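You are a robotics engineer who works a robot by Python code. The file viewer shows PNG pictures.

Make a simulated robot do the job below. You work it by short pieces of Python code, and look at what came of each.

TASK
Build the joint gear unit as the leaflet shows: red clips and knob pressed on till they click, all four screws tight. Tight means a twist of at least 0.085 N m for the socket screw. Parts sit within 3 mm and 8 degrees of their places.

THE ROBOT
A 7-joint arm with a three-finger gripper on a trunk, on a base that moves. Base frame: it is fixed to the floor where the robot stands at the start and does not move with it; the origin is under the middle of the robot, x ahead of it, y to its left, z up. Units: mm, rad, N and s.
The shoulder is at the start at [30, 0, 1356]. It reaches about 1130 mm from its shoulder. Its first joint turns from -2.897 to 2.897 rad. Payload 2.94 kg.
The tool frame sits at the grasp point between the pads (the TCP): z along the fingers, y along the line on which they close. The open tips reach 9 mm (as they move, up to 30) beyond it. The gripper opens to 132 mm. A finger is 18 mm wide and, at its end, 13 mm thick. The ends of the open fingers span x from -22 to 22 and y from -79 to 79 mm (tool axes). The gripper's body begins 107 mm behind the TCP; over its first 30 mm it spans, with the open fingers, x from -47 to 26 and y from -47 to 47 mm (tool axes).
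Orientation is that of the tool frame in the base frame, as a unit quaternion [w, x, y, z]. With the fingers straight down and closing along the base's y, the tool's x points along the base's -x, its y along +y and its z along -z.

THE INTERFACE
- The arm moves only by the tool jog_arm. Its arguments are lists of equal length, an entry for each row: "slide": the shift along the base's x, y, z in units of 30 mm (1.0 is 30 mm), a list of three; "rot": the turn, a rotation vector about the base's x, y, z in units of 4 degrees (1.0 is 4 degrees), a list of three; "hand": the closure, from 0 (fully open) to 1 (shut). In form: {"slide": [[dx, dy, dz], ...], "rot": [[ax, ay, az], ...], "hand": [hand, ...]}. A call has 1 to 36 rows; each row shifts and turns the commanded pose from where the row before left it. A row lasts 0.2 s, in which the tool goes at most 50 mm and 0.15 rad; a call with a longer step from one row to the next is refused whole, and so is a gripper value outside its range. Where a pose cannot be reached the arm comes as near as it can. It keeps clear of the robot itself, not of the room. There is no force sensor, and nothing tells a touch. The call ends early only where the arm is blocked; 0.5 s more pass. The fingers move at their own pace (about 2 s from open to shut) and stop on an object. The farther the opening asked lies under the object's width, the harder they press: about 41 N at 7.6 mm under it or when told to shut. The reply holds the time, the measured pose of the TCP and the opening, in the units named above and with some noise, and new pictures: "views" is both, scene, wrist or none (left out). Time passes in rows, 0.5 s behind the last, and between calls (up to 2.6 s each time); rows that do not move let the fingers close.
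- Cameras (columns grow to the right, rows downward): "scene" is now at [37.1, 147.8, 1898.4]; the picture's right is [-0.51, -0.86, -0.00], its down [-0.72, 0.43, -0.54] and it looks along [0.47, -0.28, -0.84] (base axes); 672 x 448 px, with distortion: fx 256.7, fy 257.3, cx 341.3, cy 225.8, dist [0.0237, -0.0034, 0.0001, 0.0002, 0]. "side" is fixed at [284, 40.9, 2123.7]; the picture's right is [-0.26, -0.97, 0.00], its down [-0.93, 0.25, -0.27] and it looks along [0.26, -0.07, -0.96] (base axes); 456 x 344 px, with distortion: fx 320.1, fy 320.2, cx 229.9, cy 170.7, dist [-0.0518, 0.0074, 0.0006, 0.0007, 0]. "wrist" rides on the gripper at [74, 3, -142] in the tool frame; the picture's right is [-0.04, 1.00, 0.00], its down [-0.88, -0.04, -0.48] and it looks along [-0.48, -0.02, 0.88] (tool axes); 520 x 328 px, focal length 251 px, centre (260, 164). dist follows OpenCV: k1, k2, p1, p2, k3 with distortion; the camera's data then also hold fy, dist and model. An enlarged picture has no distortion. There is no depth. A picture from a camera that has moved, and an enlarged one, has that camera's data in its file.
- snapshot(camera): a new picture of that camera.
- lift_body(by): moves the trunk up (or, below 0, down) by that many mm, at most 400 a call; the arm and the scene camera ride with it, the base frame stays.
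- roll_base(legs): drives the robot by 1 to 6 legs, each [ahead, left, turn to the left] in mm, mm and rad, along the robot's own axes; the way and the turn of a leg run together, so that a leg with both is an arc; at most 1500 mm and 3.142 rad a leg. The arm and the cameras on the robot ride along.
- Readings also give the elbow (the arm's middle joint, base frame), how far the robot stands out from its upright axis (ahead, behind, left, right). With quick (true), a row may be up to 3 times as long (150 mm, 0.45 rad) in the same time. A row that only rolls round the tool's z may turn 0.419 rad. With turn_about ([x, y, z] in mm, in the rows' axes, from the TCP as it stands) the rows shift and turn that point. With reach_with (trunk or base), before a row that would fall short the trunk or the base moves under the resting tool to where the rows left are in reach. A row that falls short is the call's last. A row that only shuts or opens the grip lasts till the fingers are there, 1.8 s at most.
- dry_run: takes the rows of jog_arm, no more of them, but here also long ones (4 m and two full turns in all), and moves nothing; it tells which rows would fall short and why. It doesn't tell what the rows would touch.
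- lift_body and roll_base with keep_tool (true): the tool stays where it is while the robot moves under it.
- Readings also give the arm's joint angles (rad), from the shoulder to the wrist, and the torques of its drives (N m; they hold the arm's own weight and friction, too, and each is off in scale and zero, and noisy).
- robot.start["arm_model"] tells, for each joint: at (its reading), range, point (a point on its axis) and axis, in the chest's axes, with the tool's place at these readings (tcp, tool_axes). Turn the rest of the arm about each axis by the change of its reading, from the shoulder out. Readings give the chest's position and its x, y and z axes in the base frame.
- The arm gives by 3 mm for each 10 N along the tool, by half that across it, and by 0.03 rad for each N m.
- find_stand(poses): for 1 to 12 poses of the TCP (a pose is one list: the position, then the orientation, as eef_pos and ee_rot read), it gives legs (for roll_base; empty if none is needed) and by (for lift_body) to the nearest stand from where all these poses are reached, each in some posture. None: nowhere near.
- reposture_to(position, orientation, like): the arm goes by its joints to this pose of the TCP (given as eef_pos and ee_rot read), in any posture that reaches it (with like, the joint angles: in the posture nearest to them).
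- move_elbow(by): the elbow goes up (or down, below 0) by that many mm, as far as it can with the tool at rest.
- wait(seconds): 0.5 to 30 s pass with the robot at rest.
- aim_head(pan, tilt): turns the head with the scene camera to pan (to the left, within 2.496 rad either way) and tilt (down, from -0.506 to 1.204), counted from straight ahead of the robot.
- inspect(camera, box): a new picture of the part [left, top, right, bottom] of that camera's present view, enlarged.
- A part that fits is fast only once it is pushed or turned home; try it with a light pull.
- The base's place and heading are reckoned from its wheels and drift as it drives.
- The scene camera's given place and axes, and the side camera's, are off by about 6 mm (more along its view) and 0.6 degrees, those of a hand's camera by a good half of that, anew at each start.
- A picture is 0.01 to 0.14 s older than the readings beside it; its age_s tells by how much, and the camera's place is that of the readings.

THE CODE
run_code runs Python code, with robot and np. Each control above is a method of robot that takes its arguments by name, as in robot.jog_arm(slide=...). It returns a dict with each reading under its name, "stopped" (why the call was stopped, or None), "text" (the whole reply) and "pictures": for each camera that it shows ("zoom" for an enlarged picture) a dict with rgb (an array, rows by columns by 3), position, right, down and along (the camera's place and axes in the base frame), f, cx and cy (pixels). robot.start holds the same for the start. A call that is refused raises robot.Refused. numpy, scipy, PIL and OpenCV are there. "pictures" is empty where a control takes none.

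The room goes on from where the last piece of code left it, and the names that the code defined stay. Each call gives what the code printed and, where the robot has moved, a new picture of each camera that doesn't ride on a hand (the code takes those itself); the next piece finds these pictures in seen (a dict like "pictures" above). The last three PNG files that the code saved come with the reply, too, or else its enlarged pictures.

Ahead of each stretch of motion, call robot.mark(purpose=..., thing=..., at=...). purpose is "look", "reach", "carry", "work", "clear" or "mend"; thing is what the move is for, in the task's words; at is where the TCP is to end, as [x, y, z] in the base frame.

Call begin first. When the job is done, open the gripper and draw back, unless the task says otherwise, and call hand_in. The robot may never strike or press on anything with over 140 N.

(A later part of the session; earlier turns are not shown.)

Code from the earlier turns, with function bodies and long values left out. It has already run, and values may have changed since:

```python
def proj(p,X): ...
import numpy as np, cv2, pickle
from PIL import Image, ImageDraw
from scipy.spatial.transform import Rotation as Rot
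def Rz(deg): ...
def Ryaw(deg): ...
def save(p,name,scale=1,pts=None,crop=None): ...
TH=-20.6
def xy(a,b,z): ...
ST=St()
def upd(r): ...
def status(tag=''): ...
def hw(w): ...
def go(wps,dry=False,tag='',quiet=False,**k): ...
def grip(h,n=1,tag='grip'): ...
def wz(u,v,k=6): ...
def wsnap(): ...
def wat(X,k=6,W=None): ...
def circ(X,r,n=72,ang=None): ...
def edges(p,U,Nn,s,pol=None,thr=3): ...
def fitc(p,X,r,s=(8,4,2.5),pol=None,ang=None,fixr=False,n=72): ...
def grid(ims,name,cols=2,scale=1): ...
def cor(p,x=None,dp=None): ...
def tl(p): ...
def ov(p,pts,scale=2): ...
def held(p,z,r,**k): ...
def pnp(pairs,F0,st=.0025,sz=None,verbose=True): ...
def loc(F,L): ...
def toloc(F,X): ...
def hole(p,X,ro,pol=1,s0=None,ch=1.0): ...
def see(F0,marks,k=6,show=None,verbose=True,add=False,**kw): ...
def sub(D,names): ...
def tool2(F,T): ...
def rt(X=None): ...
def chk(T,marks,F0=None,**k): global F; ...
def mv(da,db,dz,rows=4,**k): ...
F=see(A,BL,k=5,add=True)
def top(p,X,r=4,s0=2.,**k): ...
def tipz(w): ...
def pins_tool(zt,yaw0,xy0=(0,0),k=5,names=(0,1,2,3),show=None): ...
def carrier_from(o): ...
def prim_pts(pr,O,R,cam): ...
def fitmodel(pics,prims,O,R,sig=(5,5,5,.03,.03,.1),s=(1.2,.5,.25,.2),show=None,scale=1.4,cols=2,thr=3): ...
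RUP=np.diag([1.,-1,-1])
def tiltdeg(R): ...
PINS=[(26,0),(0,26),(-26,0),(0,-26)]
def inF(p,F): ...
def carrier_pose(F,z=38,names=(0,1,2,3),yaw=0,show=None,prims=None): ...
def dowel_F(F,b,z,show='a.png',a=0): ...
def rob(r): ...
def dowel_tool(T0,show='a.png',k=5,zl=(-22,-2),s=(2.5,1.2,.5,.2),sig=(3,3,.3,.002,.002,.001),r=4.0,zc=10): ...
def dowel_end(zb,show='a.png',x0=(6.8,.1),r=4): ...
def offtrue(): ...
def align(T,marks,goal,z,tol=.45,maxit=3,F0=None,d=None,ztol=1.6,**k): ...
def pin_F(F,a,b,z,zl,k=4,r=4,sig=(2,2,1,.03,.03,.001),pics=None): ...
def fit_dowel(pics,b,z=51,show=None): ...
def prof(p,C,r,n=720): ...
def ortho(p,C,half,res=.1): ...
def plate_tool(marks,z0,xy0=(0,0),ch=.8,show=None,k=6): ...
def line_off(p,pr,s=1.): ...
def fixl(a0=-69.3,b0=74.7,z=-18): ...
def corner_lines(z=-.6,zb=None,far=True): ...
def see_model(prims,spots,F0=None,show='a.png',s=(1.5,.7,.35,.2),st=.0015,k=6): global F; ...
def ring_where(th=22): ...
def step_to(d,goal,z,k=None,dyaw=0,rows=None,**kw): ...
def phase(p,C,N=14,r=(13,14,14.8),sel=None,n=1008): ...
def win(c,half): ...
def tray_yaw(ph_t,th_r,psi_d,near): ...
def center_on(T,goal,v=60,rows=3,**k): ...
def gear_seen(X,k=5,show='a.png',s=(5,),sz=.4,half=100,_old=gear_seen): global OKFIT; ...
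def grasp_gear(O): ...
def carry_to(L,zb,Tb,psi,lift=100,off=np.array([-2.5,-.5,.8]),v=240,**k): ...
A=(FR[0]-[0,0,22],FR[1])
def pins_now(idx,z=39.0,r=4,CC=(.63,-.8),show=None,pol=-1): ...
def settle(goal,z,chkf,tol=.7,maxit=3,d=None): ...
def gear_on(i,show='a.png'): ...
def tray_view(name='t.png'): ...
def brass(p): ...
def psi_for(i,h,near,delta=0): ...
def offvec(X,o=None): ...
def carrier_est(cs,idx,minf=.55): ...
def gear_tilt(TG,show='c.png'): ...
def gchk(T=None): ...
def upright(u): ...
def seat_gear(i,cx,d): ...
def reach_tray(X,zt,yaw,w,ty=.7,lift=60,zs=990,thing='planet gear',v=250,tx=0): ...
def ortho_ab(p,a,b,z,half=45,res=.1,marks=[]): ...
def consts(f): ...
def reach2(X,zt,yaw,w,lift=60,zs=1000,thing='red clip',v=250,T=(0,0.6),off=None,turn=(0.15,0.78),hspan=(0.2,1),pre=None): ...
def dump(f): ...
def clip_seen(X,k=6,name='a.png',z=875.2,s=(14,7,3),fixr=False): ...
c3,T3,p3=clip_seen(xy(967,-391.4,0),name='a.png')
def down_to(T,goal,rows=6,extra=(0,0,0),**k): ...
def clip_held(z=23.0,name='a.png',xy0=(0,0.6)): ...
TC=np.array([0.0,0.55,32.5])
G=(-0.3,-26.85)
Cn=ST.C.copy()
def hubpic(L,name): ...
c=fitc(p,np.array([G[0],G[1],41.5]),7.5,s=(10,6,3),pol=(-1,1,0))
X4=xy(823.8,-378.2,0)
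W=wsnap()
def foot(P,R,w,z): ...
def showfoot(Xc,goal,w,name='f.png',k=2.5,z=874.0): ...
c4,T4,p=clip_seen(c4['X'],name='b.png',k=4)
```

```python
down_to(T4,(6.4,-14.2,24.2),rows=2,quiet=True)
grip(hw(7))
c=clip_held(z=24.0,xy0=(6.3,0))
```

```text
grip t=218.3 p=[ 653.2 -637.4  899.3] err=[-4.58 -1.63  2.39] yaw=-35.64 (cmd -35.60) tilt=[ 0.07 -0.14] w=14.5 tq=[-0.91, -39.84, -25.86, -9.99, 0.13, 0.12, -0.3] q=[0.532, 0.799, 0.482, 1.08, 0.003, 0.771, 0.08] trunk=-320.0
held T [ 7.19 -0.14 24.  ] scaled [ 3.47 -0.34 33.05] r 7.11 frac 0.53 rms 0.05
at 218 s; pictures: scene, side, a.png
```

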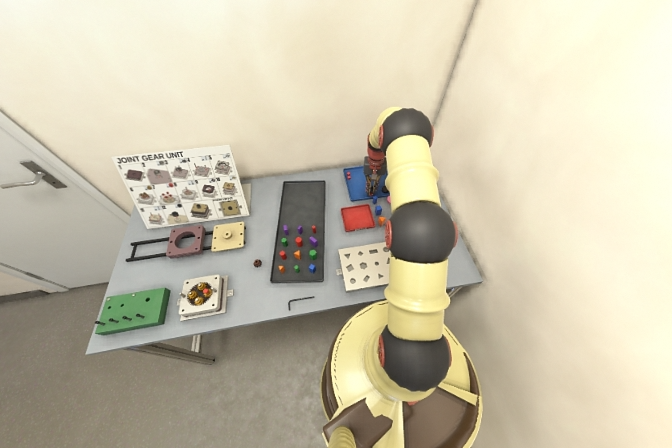

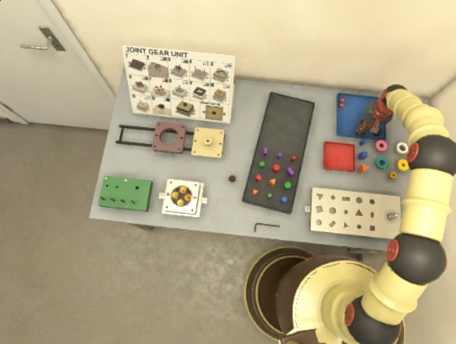

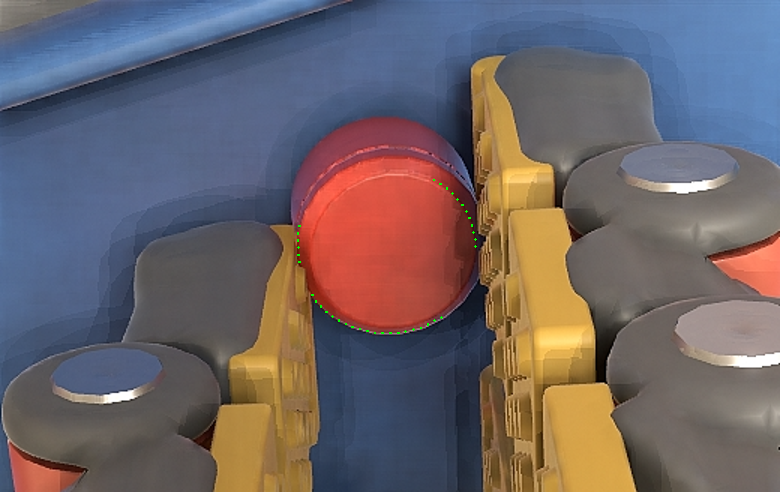

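```python
for f in [fitmodel,dowel_tool,edges,circ,upright,plate_tool,gear_seen]: dump(f)
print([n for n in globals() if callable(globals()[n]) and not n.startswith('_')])
```

```text
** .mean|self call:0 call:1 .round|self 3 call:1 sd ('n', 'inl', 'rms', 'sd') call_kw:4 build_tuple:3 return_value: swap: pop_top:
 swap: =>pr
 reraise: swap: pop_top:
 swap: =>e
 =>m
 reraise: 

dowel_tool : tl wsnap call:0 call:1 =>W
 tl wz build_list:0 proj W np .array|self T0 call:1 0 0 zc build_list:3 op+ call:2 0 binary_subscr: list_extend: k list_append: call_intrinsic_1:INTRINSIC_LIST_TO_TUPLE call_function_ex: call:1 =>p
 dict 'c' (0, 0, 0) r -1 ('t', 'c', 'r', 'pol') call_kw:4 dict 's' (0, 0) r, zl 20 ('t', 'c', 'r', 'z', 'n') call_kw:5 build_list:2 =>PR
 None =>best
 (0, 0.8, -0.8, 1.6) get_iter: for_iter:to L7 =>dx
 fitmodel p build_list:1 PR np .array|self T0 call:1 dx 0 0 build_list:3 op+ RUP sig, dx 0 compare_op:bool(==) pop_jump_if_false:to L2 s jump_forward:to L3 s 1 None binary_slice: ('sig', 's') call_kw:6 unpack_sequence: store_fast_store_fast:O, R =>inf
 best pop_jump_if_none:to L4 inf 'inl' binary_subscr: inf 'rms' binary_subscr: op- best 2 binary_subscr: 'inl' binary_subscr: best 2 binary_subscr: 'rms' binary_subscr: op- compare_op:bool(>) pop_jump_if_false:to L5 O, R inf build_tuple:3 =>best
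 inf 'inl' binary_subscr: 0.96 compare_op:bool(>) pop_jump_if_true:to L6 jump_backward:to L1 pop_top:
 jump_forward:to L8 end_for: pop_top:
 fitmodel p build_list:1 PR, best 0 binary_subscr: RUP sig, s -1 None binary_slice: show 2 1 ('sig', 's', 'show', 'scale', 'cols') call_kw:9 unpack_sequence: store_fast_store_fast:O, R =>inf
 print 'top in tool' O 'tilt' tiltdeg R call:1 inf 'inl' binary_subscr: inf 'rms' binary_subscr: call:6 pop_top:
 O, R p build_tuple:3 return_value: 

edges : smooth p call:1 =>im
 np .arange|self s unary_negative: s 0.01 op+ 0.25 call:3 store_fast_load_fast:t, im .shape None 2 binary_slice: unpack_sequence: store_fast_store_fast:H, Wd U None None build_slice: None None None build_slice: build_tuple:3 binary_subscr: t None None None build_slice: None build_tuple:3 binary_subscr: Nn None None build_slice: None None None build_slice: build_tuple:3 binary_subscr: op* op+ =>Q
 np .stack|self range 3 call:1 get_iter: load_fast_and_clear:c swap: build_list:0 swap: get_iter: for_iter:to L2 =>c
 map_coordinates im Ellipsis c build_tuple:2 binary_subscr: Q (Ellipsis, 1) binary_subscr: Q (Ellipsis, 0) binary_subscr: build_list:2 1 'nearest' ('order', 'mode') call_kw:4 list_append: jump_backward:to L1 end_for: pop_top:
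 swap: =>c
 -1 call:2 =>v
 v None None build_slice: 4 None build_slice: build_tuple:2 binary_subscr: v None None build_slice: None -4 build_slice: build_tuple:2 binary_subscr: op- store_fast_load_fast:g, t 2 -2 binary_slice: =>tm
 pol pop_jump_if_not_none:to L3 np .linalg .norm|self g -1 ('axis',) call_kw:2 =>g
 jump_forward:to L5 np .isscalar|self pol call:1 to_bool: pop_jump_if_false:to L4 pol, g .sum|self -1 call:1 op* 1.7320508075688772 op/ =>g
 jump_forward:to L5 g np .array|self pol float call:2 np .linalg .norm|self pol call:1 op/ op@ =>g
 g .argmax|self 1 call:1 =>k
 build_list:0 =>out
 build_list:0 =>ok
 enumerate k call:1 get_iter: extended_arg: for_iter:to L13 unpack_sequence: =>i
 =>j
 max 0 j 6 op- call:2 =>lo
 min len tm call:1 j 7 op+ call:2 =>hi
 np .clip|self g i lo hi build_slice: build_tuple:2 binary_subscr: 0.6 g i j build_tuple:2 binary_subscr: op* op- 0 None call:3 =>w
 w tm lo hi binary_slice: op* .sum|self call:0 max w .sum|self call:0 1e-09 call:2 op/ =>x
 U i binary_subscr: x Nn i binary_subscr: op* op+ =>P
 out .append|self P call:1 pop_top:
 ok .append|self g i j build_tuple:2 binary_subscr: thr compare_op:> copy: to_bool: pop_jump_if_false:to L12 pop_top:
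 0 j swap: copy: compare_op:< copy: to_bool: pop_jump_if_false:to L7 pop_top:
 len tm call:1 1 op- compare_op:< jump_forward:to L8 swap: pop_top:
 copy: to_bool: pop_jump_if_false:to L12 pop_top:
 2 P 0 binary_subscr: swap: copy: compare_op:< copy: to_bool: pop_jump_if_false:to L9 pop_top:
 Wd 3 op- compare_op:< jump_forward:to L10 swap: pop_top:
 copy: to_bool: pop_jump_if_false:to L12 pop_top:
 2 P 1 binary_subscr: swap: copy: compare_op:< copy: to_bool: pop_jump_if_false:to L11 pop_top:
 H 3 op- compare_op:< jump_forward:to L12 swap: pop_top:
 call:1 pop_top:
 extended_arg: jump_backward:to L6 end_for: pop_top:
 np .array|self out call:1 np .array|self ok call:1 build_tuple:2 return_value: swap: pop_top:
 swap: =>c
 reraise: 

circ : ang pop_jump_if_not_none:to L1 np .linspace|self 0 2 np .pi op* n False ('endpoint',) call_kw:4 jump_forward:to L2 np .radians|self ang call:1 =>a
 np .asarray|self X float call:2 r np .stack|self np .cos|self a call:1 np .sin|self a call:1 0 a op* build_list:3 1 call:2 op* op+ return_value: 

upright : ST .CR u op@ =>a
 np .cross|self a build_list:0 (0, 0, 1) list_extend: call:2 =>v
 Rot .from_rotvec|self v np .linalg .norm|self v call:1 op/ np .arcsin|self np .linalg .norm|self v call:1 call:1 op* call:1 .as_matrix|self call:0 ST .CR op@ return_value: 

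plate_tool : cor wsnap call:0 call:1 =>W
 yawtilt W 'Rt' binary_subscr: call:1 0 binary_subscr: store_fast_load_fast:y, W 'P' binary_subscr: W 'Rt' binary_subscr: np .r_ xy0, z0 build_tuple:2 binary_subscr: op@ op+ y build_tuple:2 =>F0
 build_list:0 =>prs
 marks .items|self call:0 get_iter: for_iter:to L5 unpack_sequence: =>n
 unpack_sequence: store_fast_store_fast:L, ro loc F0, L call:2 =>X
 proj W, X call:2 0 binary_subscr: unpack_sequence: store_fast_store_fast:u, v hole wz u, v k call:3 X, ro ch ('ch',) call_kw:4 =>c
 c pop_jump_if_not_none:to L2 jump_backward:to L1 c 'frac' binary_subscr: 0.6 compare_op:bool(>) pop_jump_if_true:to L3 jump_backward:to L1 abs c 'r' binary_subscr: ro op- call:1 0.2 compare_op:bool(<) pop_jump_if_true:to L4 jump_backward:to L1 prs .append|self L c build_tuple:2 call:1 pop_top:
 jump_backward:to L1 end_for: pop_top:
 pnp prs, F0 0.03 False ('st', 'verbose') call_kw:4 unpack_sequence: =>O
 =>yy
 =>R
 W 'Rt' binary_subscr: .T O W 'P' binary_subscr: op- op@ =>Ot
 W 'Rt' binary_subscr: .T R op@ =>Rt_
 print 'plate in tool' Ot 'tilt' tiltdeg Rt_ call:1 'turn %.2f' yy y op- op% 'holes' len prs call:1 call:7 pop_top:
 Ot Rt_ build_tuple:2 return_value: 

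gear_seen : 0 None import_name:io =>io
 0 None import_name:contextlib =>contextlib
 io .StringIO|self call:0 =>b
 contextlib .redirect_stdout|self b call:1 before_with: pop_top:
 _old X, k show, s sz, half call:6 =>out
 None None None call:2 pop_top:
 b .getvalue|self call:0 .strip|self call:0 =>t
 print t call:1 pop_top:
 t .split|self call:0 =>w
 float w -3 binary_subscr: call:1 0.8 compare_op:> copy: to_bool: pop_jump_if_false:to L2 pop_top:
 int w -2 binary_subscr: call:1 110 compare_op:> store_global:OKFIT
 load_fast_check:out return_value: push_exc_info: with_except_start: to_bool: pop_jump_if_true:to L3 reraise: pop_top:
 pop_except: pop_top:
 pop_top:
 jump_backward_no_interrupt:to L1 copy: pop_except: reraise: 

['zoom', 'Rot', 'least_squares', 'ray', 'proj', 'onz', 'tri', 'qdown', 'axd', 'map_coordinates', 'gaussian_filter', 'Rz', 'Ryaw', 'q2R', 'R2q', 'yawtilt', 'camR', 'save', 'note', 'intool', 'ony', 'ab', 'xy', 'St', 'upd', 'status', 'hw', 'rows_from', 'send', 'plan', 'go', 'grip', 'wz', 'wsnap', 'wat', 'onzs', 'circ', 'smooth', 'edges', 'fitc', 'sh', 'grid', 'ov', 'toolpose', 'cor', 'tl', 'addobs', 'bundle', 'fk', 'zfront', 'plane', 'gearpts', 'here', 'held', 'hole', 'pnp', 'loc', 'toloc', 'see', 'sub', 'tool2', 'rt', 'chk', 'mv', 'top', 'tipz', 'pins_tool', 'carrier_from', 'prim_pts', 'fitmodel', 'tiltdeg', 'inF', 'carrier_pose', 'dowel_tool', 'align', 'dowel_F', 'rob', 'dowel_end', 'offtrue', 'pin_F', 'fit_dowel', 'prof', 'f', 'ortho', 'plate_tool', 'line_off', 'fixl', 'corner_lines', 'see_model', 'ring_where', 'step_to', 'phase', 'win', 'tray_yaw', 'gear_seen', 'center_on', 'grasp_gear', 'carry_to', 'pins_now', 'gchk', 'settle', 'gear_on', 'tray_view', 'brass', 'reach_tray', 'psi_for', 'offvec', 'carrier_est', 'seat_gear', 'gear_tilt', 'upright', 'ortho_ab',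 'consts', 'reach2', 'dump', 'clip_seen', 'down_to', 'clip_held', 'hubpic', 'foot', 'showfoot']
at 218 s; pictures: none, as the robot has not moved
```

```python
for f in [prim_pts,fitmodel]: dump(f)
print(RUP)
```

```text
prim_pts : pr 't' binary_subscr: 'c' compare_op:bool(==) extended_arg: pop_jump_if_false:to L1 np .radians|self pr .get|self 'ang' np .arange|self 0 360 6 call:3 call:2 call:1 =>a
 np .stack|self np .cos|self a call:1 np .sin|self a call:1 0 a op* build_list:3 1 call:2 =>e
 np .stack|self np .sin|self a call:1 unary_negative: np .cos|self a call:1 0 a op* build_list:3 1 call:2 =>tg
 np .array|self pr 'c' binary_subscr: float call:2 pr 'r' binary_subscr: e op* op+ =>P
 O, P R .T op@ op+ tg, R .T op@ e, R .T op@ build_tuple:3 return_value: pr 't' binary_subscr: 's' compare_op:bool(==) extended_arg: pop_jump_if_false:to L4 R None None build_slice: 2 build_tuple:2 binary_subscr: store_fast_load_fast:u, O np .outer|self np .linspace|self pr 'z' binary_subscr: 0 binary_subscr: pr 'z' binary_subscr: 1 binary_subscr: pr .get|self 'n' 20 call:2 call:3 u call:2 op+ R np .r_ pr 'c' binary_subscr: None 2 binary_slice: 0 build_tuple:2 binary_subscr: op@ op+ =>c
 cam, c 0 binary_subscr: op- store_fast_load_fast:w, w u, w u op@ op* op-= =>w
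 np .linalg .norm|self w call:1 store_fast_load_fast:D, w D op/= store_fast_load_fast:w, pr 'r' binary_subscr: D op/ =>cs
 np .sqrt|self 1 cs, cs op* op- call:1 =>sn
 build_list:0 =>Ps
 build_list:0 =>Es
 pr .get|self 'sides' (1, -1) call:2 get_iter: for_iter:to L3 =>sg
 cs, w op* sg sn op* np .cross|self u, w call:2 op* op+ store_fast_load_fast:e, Ps .append|self c, pr 'r' binary_subscr: e op* op+ call:1 pop_top:
 Es .append|self np .tile|self e len c call:1 1 build_tuple:2 call:2 call:1 pop_top:
 jump_backward:to L2 end_for: pop_top:
 np .concatenate|self Ps call:1 store_fast_load_fast:Ps, Ps np .tile|self u len Ps call:1 1 build_tuple:2 call:2 np .concatenate|self Es call:1 build_tuple:3 return_value: pr 't' binary_subscr: 'l' compare_op:bool(==) extended_arg: pop_jump_if_false:to L5 np .array|self pr 'a' binary_subscr: float call:2 np .array|self pr 'b' binary_subscr: float call:2 =>b
 store_fast_load_fast:a, a np .outer|self np .linspace|self 0 1 pr .get|self 'n' 20 call:2 call:3 b a op- call:2 op+ =>P
 b a op- np .linalg .norm|self b a op- call:1 op/ =>t
 O, P R .T op@ op+ np .tile|self R t op@ len P call:1 1 build_tuple:2 call:2 np .tile|self R np .array|self pr 'out' binary_subscr: float call:2 op@ len P call:1 1 build_tuple:2 call:2 build_tuple:3 return_value: return_const:None 

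fitmodel : np .array|self O float call:2 store_deref:O0 np .array|self R call:1 store_deref:R0 np .zeros|self 6 call:1 =>x
 np .array|self sig float call:2 store_deref:sig O0 R0 build_tuple:2 <code object <lambda> at 0x7f10fc1e0880, file "<string>", line 20> make_function: set_function_attribute:closure store_deref:pose s get_iter: extended_arg: for_iter:to L7 store_deref:si pose x call:1 unpack_sequence: store_fast_store_fast:O, R build_list:0 store_deref:M pics get_iter: extended_arg: for_iter:to L6 =>p
 p 'f' binary_subscr: np .linalg .norm|self O, p 'position' binary_subscr: op- call:1 op/ =>sc
 prims get_iter: extended_arg: for_iter:to L5 =>pr
 prim_pts pr, O R, p 'position' binary_subscr: call:4 unpack_sequence: store_fast_store_fast:P, Tg =>E
 proj p, P call:2 =>U
 proj p, P Tg 0.05 op* op+ call:2 U op- =>t
 np .stack|self t None None build_slice: 1 build_tuple:2 binary_subscr: t None None build_slice: 0 build_tuple:2 binary_subscr: unary_negative: build_list:2 1 call:2 =>Nn
 Nn np .linalg .norm|self Nn 1 ('axis',) call_kw:2 None None build_slice: None build_tuple:2 binary_subscr: op/= =>Nn
 Nn np .sign|self proj p, P E 0.05 op* op+ call:2 U op- Nn op* .sum|self 1 call:1 call:1 None None build_slice: None build_tuple:2 binary_subscr: op*= =>Nn
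 edges p U Nn max 2 si sc op* call:2 pr .get|self 'pol' call:1 thr call:6 unpack_sequence: =>Ed
 =>ok
 ok .sum|self call:0 to_bool: pop_jump_if_true:to L4 extended_arg: jump_backward:to L3 M .append|self p, pr Ed ok binary_subscr: Nn ok binary_subscr: ok sc build_tuple:6 call:1 pop_top:
 extended_arg: jump_backward:to L3 end_for: pop_top:
 extended_arg: jump_backward:to L2 end_for: pop_top:
 (False,) M pose si sig build_tuple:4 <code object f at 0x55978a5f3880, file "<string>", line 30> make_function: set_function_attribute:closure set_function_attribute:defaults =>f
 least_squares f x build_list:0 (1, 1, 1, 0.01, 0.01, 0.01) list_extend: ('x_scale',) call_kw:3 =>o
 o .x =>x
 extended_arg: jump_backward:to L1 end_for: pop_top:
 pose x call:1 unpack_sequence: store_fast_store_fast:O, R load_fast_check:f x True call:2 =>r
 np .concatenate|self r call:1 =>al
 np .abs|self al call:1 0.12 compare_op:< =>inl
 np .sqrt|self np .diag|self np .linalg .pinv|self load_fast_check:o .jac .T o .jac op@ call:1 call:1 call:1 =>sd
 show to_bool: pop_jump_if_false:to L15 build_list:0 =>ims
 pics get_iter: for_iter:to L14 =>p
 prims get_iter: load_fast_and_clear:pr swap: build_list:0 swap: get_iter: for_iter:to L10 =>pr
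 proj p prim_pts pr, O R, p 'position' binary_subscr: call:4 0 binary_subscr: call:2 'red' build_tuple:2 list_append: jump_backward:to L9 end_for: pop_top:
 =>pts
 =>pr
 pts zip M r call:2 get_iter: load_fast_and_clear:m load_fast_and_clear:e swap: build_list:0 swap: get_iter: for_iter:to L13 unpack_sequence: =>m
 =>e
 m 0 binary_subscr: p is_op: pop_jump_if_true:to L12 jump_backward:to L11 m 2 binary_subscr: np .abs|self e call:1 0.12 compare_op:< binary_subscr: 'lime' build_tuple:2 list_append: jump_backward:to L11 end_for: pop_top:
 swap: =>e
 =>m
 op+= =>pts
 ims .append|self ov p pts scale call:3 call:1 pop_top:
 jump_backward:to L8 end_for: pop_top:
 grid ims show, cols call:3 pop_top:
 O, R dict len al call:1 inl .mean|self call:0 .round|self 2 call:1 np .sqrt|self al inl binary_subscr: 2 op** .mean|self call:0 call:1 .round|self 3 call:1 sd ('n', 'inl', 'rms', 'sd') call_kw:4 build_tuple:3 return_value: swap: pop_top:
 swap: =>pr
 reraise: swap: pop_top:
 swap: =>e
 =>m
 reraise: 

[[ 1.  0.  0.]
 [ 0. -1.  0.]
 [ 0.  0. -1.]]
at 218 s; pictures: none, as the robot has not moved
```

```python
Xc=c3['X'].copy()
cam=p3['position']; az=np.degrees(np.arctan2(cam[1]-Xc[1],cam[0]-Xc[0]))
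ang=az+np.linspace(-70,70,36)
for z in (865.0,865.7,866.4):
    cb=fitc(p3,np.r_[Xc[:2],z],7.5,s=(6,4,2.5),pol=(-1,0,1),ang=ang,n=36,fixr=True); print('bottom',z,(cb['X']-Xc).round(2),cb['frac'])
for z in (875.7,876.0,876.3):
    ct=fitc(p3,np.r_[Xc[:2],z],6.6,s=(3,2.5),pol=-1); print('top',z,(ct['X']-Xc).round(2),ct['r'],ct['frac'])
print(az)
save(p3,'a.png',1,pts=[(cb['E'],'lime'),(ct['E'],'blue')],crop=None)
im=Image.fromarray(p3['rgb']).crop((190,85,340,240)).resize((900,930),Image.BICUBIC); im.save('b.png')
```

```text
bottom 865.0 [  0.2    0.05 -10.2 ] 1.0
bottom 865.7 [-0.02 -0.03 -9.5 ] 1.0
bottom 866.4 [-0.24 -0.12 -8.8 ] 1.0
top 875.7 [0.29 0.13 0.5 ] 6.384679920985288 0.9861111111111112
top 876.0 [0.18 0.08 0.8 ] 6.3750719258963695 0.9861111111111112
top 876.3 [0.06 0.04 1.1 ] 6.364383232187785 1.0
-158.07269321701216
at 218 s; pictures: a.png, b.png
```

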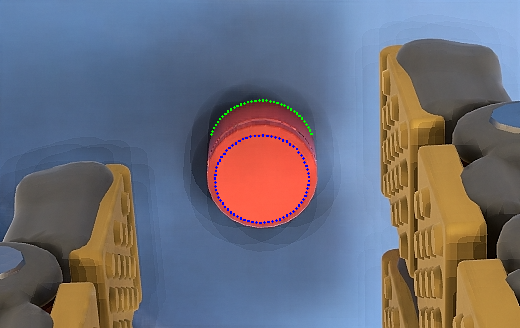

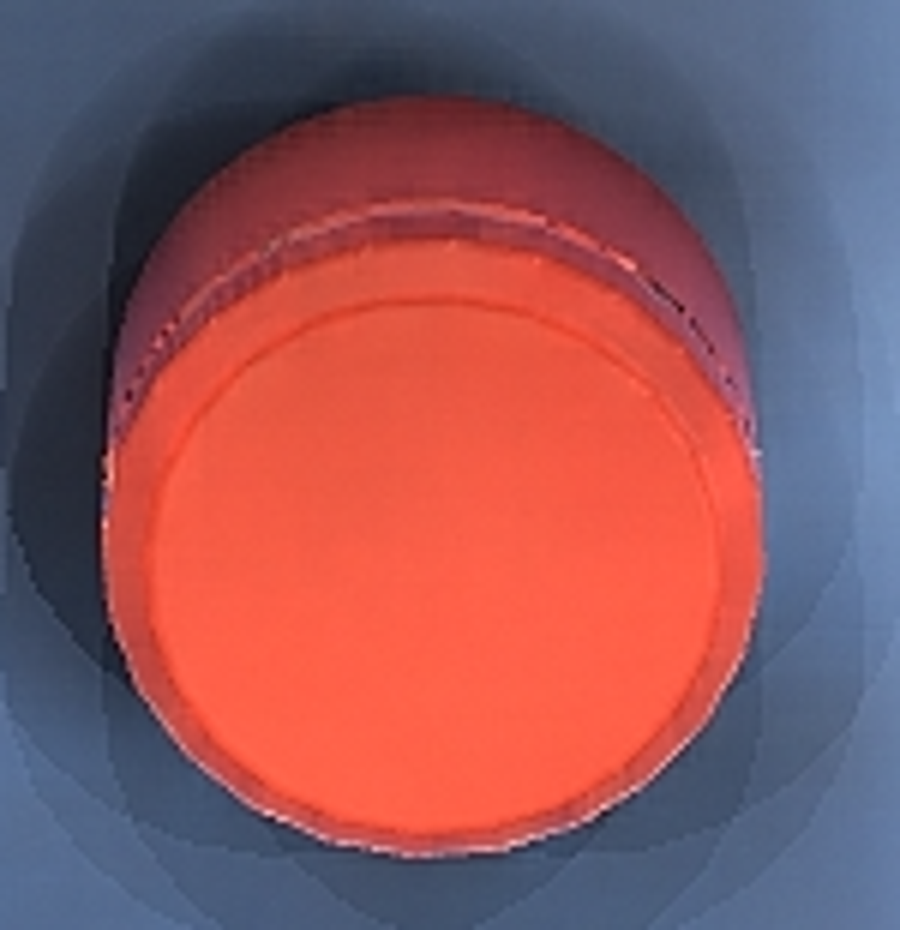

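```python
CLP=[dict(t='c',c=(0,0,0),r=7.5,pol=(-1,0.3,0.7),ang=np.r_[np.arange(-60,61,5),np.arange(125,236,5)]),
     dict(t='c',c=(0,0,1.25),r=6.35,pol=None,ang=np.arange(-75,76,5)),
     dict(t='c',c=(0,0,-9.6),r=7.5,pol=(-1,0.6,0.4),ang=np.arange(-75,76,5))]
def clip_tool(T0,show='a.png',sz=0.7):
    W=tl(wsnap()); p=tl(wz(*proj(W,np.array(T0,float))[0],6))
    O,R,inf=fitmodel([p],[CLP[0],CLP[2]],T0,RUP,sig=(3,3,sz,0.06,0.06,0.001),s=(1.5,0.7,0.35))
    O,R,inf=fitmodel([p],CLP,O,R,sig=(3,3,sz,0.06,0.06,0.001),s=(0.35,0.25),show=show,scale=1.6,cols=1)
    B=O+R@np.array([0,0,-9.6])
    print('clip rim',O.round(2),'bottom',B.round(2),'tilt',tiltdeg(R),inf['inl'],inf['rms'])
    return O,R,B
O,R,B=clip_tool((7.4,-0.1,24.2))
```

```text
clip rim [ 7.99  0.25 23.16] bottom [ 7.92 -0.58 32.72] tilt [0.46 4.96] 0.98 0.037
at 218 s; pictures: a.png
```

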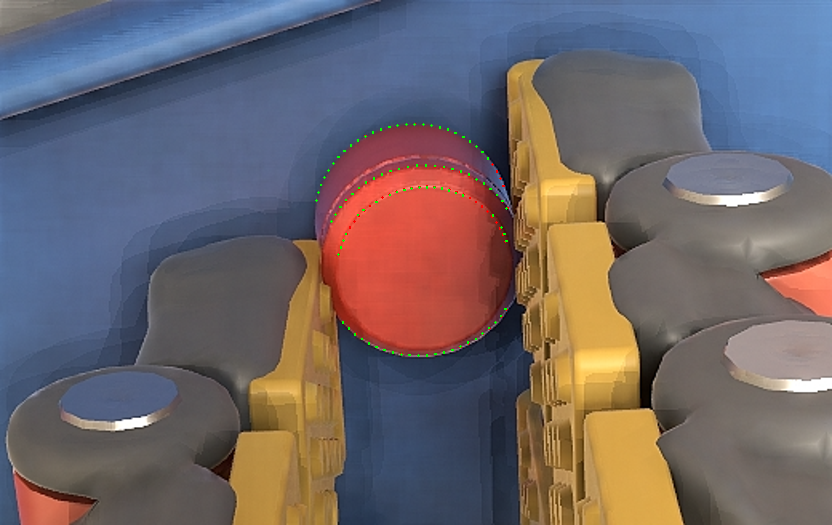

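```python
upd(robot.wait(seconds=1.5)); status()
O,R,B=clip_tool(O,sz=1.0)
```

```text
t=219.8 p=[ 653.3 -637.6  899.2] err=[-4.48 -1.83  2.29] yaw=-35.64 (cmd -35.60) tilt=[ 0.07 -0.14] w=14.5 tq=[-0.76, -39.79, -25.65, -10.24, 0.09, 0.0, -0.35] q=[0.532, 0.799, 0.482, 1.08, 0.003, 0.771, 0.08] trunk=-320.0
clip rim [ 8.01  0.26 23.14] bottom [ 7.92 -0.57 32.7 ] tilt [0.53 4.98] 0.98 0.038
at 220 s; pictures: scene, side, a.png
```

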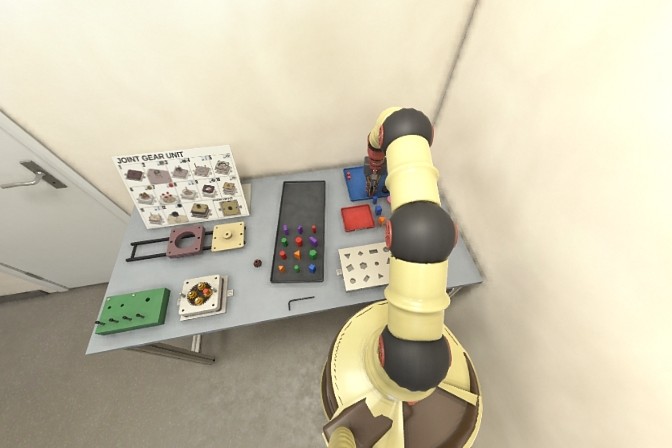

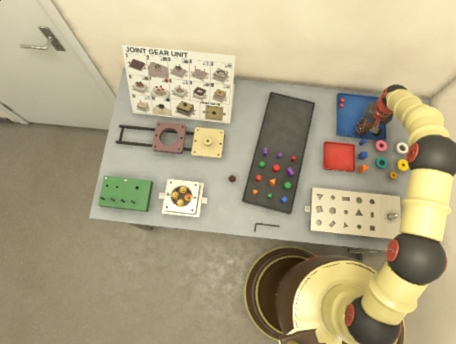

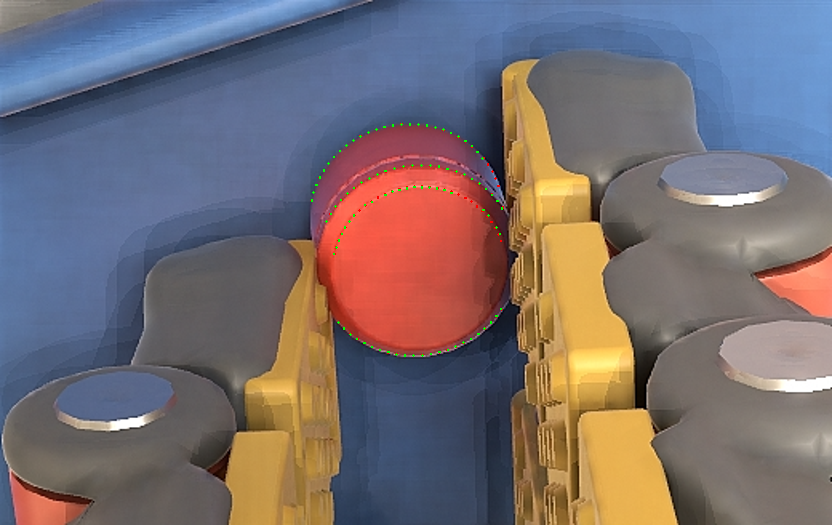

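```python
def Rup(u,yaw):
    R0=Ryaw(yaw); a=R0@np.array(u); v=np.cross(a,[0,0,1]); n=np.linalg.norm(v)
    return R0 if n<1e-6 else Rot.from_rotvec(v/n*np.arcsin(n)).as_matrix()@R0
def carry_clip(L,psi,B,u,zb=49,thing='red clip',lift=105):
    Rn=Rup(u,A[1]+psi)
    robot.mark(purpose='carry',thing=thing,at=(loc(A,(L[0],L[1],32))-Rn@B).round(1).tolist())
    carry_to(L,zb,Ryaw(A[1]+psi).T@Rn@B,psi,lift=lift,off=offvec(A[0],) +np.array([-1.3,-0.8,2.5]),R=Rn)
carry_clip((26.0,-1.0),45,B,R[:,2])
O,R,B=clip_tool(O,sz=0.5)
d,y=gchk(B)
print('clip tilt in room',tiltdeg(ST.W['Rt']@R))
cs=pins_now([0,1,2],39.0,4,(0.0,-0.6),show='b.png',pol=(0.6,0,-1))
```

```text
t=225.9 p=[593.5 143.9 967.1] err=[-5.53 -0.42  2.71] yaw=24.04 (cmd 24.24) tilt=[4.49 2.6 ] w=14.5 tq=[-0.69, -37.39, -26.03, -10.98, 0.16, 0.2, -0.27] q=[-0.618, 0.637, 0.494, 1.197, 0.126, 0.805, 0.101] trunk=-320.0
clip rim [ 7.95  0.31 23.47] bottom [ 7.8  -0.59 33.02] tilt [0.87 5.36] 0.98 0.043
part in plate frame [25.26  0.48 48.79]  radial 14.17 tang -20.91 | frame [472.44 339.07 886.09] -20.75 | P-C r,t,z -4.59 2.78 3.36
   hand yaw to ring 44.8 off [-4.56  2.39  2.4 ]
clip tilt in room [-0.39  0.15]
  pin 0 (array([25.17, -0.72, 39.  ]), np.float64(0.1))
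  pin 1 (array([-0.53, 25.47, 39.  ]), np.float64(0.14))
  pin 2 (array([-26.4 ,  -0.58,  39.  ]), np.float64(0.35))
at 226 s; pictures: scene, side, a.png, w.png, b.png
```

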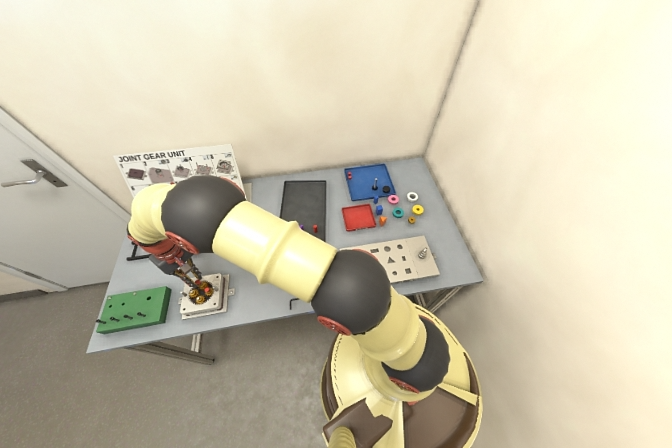

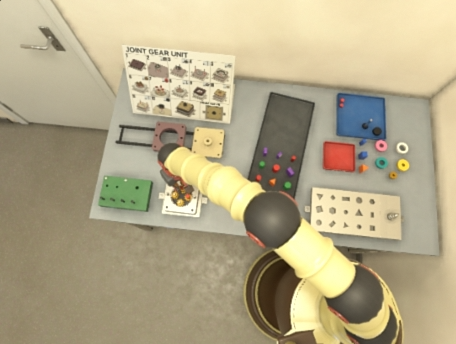

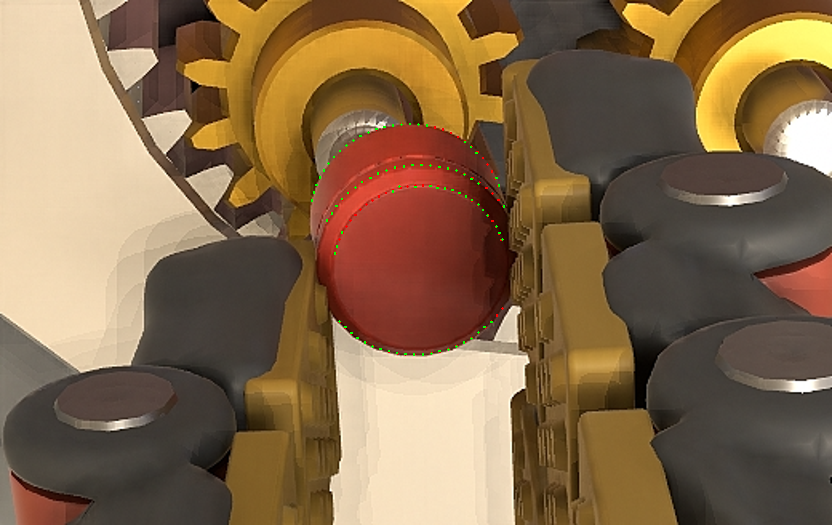

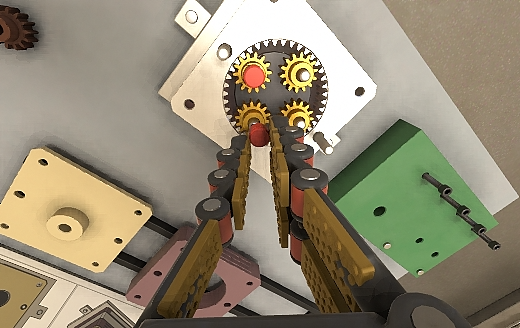

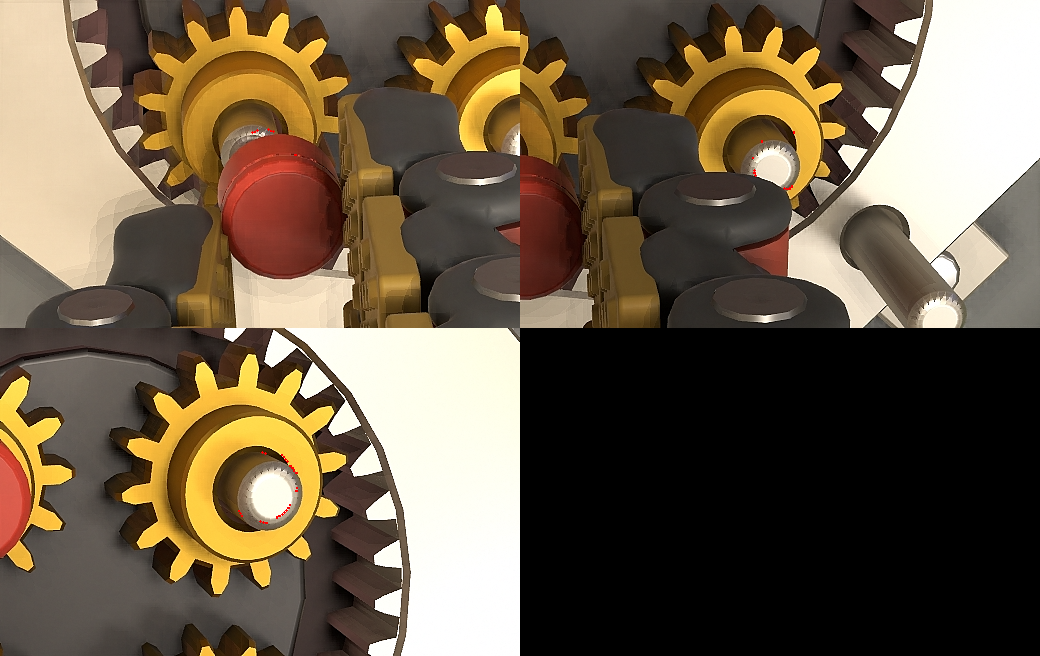

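```python
CAPPED={3}
def bestc(p,X,r,pol,s=(4,2.5),rad=1.6,**k):
    best=None
    for dx in np.arange(-rad,rad+.01,0.8):
        for dy in np.arange(-rad,rad+.01,0.8):
            c=fitc(p,X+np.array([dx,dy,0]),r,s=s,pol=pol,fixr=True,**k)
            if c is not None and (best is None or c['frac']>best['frac']): best=c
    return best
def carrier_now(idx,CC=(0,-0.5),show='b.png',minf=0.4):
    cs=[];ims=[]
    for i in idx:
        cap=i in CAPPED
        X=np.array([PINS[i][0]+CC[0],PINS[i][1]+CC[1],41.6 if cap else 39.0])
        p=inF(wz(*proj(inF(ST.W,F),X)[0],6),F)
        c=bestc(p,X,7.5 if cap else 4,(-1,0.6,0.3) if cap else (0.5,0.2,-1))
        print('  pin',i,c['X'].round(2),round(c['frac'],2)); cs.append(c); ims.append(ov(p,[(c['E'],'lime')],1))
    if show: grid(ims,show,2)
    x=carrier_est(cs,idx,minf)
    return x
def pin_at(x,i): return x[:2]+Rz(x[2])[:2,:2]@np.array(PINS[i],float)
x=carrier_now([0,1,2,3],minf=0.5); print(pin_at(x,0))
```

```text
pin 0 [25.77 -2.56 39.  ] 0.44
  pin 1 [ 1.37 24.96 39.  ] 0.68
  pin 2 [-26.19   0.61  39.  ] 0.97
  pin 3 [ -1.77 -26.76  41.6 ] 0.97
carrier [-0.21 -0.91 -3.38] 3
[25.75 -2.44]
at 226 s; pictures: b.png
```

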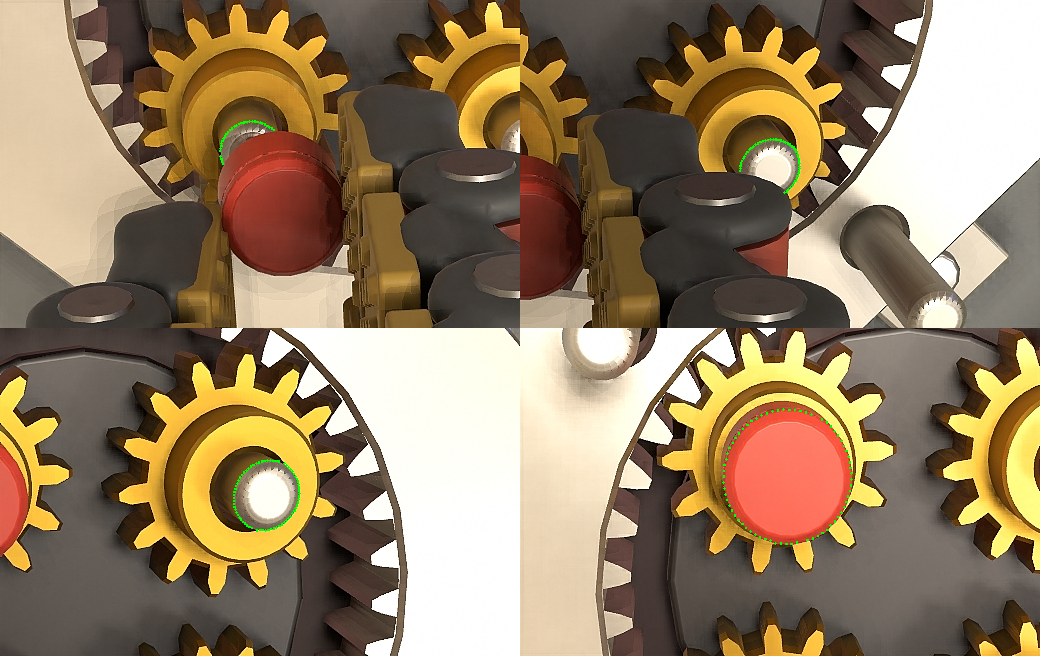

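```python
G=np.array([25.76,-2.5])
step_to(d,G,42.5,R=ST.CR)
d,y=gchk(B)
```

```text
t=226.9 p=[591.4 139.6 961.6] err=[-6.02 -2.13  1.68] yaw=24.04 (cmd 24.24) tilt=[4.49 2.6 ] w=14.5 tq=[-1.19, -37.07, -25.05, -10.33, 0.18, 0.05, -0.32] q=[-0.614, 0.635, 0.503, 1.206, 0.127, 0.791, 0.096] trunk=-320.0
part in plate frame [24.66 -3.74 42.55]  radial 10.32 tang -22.71 | frame [472.37 339.72 886.23] -20.81 | P-C r,t,z -5.12 2.48 1.72
   hand yaw to ring 44.8 off [-5.57  1.7   0.62]
at 227 s; pictures: scene, side, w.png
```

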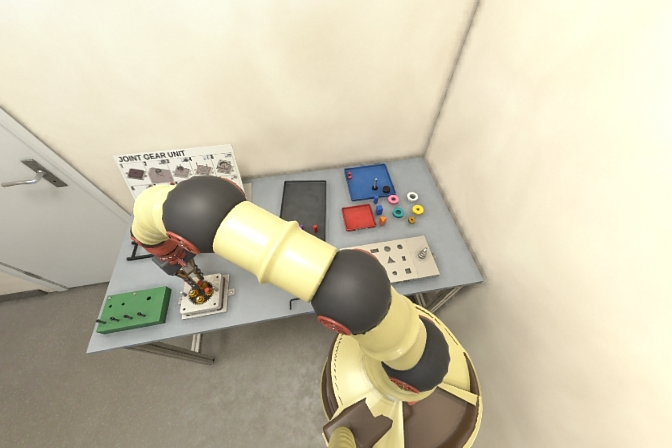

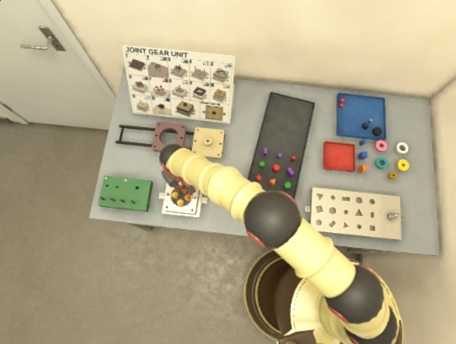

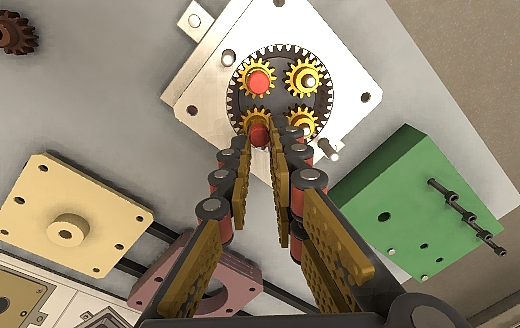

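```python
OFFM=np.array([-5.0,1.5,0.7])
step_to(d,G,41.0,k=0.3,R=ST.CR,rows=3)
d,y=gchk(B)
```

```text
t=227.7 p=[595.  142.  960.5] err=[-3.72 -0.45  2.15] yaw=24.04 (cmd 24.24) tilt=[4.46 2.71] w=14.5 tq=[-0.56, -37.6, -25.25, -10.18, 0.33, -0.03, -0.39] q=[-0.614, 0.642, 0.501, 1.199, 0.127, 0.792, 0.098] trunk=-320.0
part in plate frame [25.78 -1.63 41.39]  radial 12.73 tang -22.48 | frame [472.93 339.44 886.27] -20.77 | P-C r,t,z -4.07 2.25 2.16
   hand yaw to ring 44.8 off [-4.61  2.09  1.02]
at 228 s; pictures: scene, side, w.png
```

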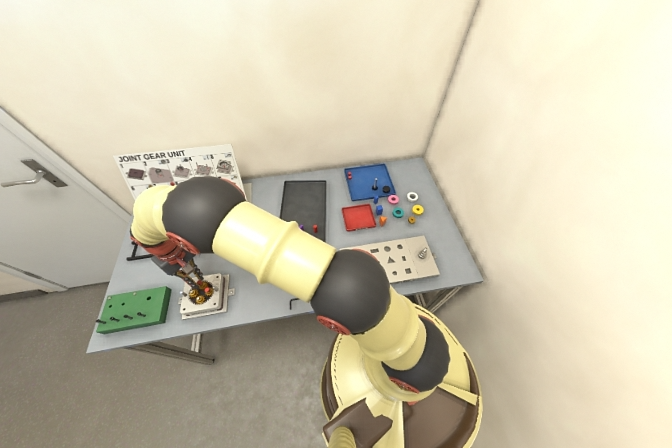

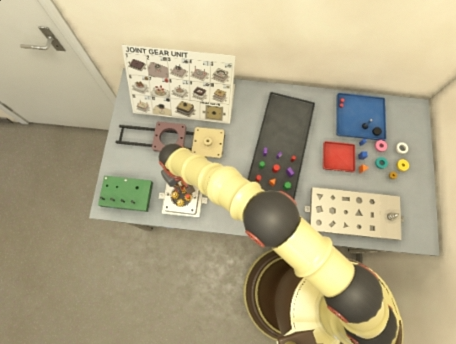

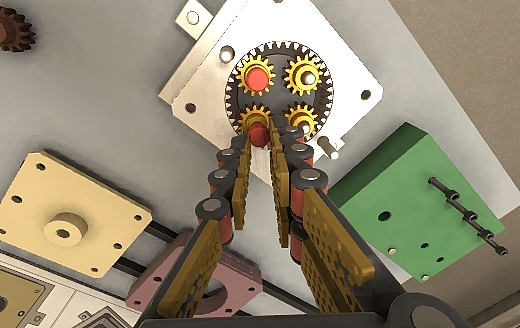

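```python
robot.mark(purpose='work',thing='red clip',at=(ST.p+np.array([0,0,-9.5])).round(1).tolist())
step_to(d,(25.8,-1.8),33.0,k=0.2,R=ST.CR)
O,R,B=clip_tool(O,sz=0.5)
d,y=gchk(B)
```

```text
t=228.7 p=[594.  142.5 952. ] err=[-4.66  0.08  1.98] yaw=24.04 (cmd 24.24) tilt=[4.35 2.68] w=14.5 tq=[-0.74, -37.94, -25.58, -10.18, 0.36, 0.12, -0.29] q=[-0.614, 0.653, 0.504, 1.196, 0.127, 0.782, 0.096] trunk=-320.0
clip rim [ 8.    0.3  23.21] bottom [ 7.88 -0.56 32.77] tilt [0.67 5.16] 1.0 0.038
part in plate frame [25.92 -1.74 34.05]  radial 12.71 tang -22.65 | frame [472.04 339.36 885.67] -20.78 | P-C r,t,z -4.53 2.77 2.29
   hand yaw to ring 44.8 off [-4.51  1.9   1.75]
at 229 s; pictures: scene, side, a.png, w.png
```

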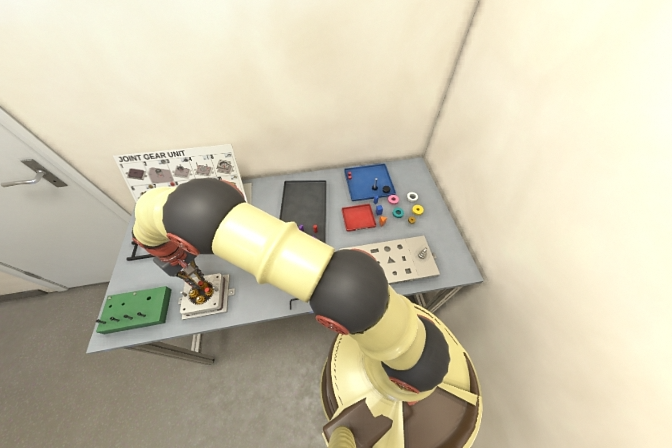

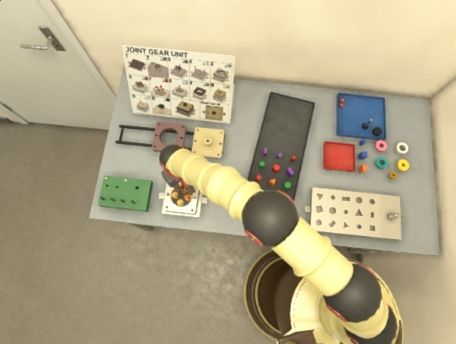

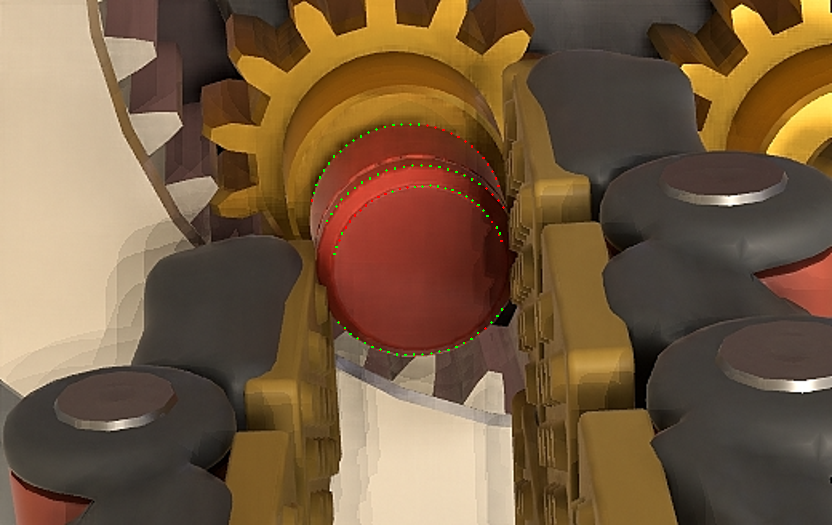

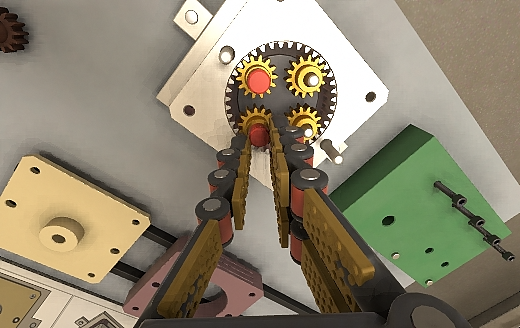

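```python
Cn=ST.C+np.array([0,0,0.0])
go([ST.C+np.array([0,0,-9.0])],minrows=5,R=ST.CR)
O,R,B=clip_tool(O,sz=0.7)
d,y=gchk(B)
x=carrier_now([1,2,3],CC=(-0.2,-0.8),minf=0.5)
```

```text
t=230.0 p=[596.3 141.4 948.5] err=[-2.36 -1.02  7.48] yaw=24.15 (cmd 24.24) tilt=[4.44 2.82] w=14.5 tq=[-2.31, -28.53, -19.33, -6.59, 0.05, -0.27, -0.18] q=[-0.611, 0.668, 0.501, 1.182, 0.133, 0.785, 0.089] trunk=-320.0
clip rim [ 7.9   0.27 23.3 ] bottom [ 8.   -0.51 32.87] tilt [-0.59  4.67] 0.97 0.036
part in plate frame [27.68 -1.92 31.07]  radial 13.55 tang -24.21 | frame [473.   339.44 885.25] -20.66 | P-C r,t,z -2.93 0.31 7.96
   hand yaw to ring 44.8 off [-3.57  0.15  7.84]
  pin 1 [ 1.56 25.47 39.  ] 0.22
  pin 2 [-24.41   1.32  39.  ] 0.94
  pin 3 [  0.31 -26.36  41.6 ] 0.96
carrier [ 1.63 -0.23 -3.08] 2
at 230 s; pictures: scene, side, a.png, w.png, b.png
```

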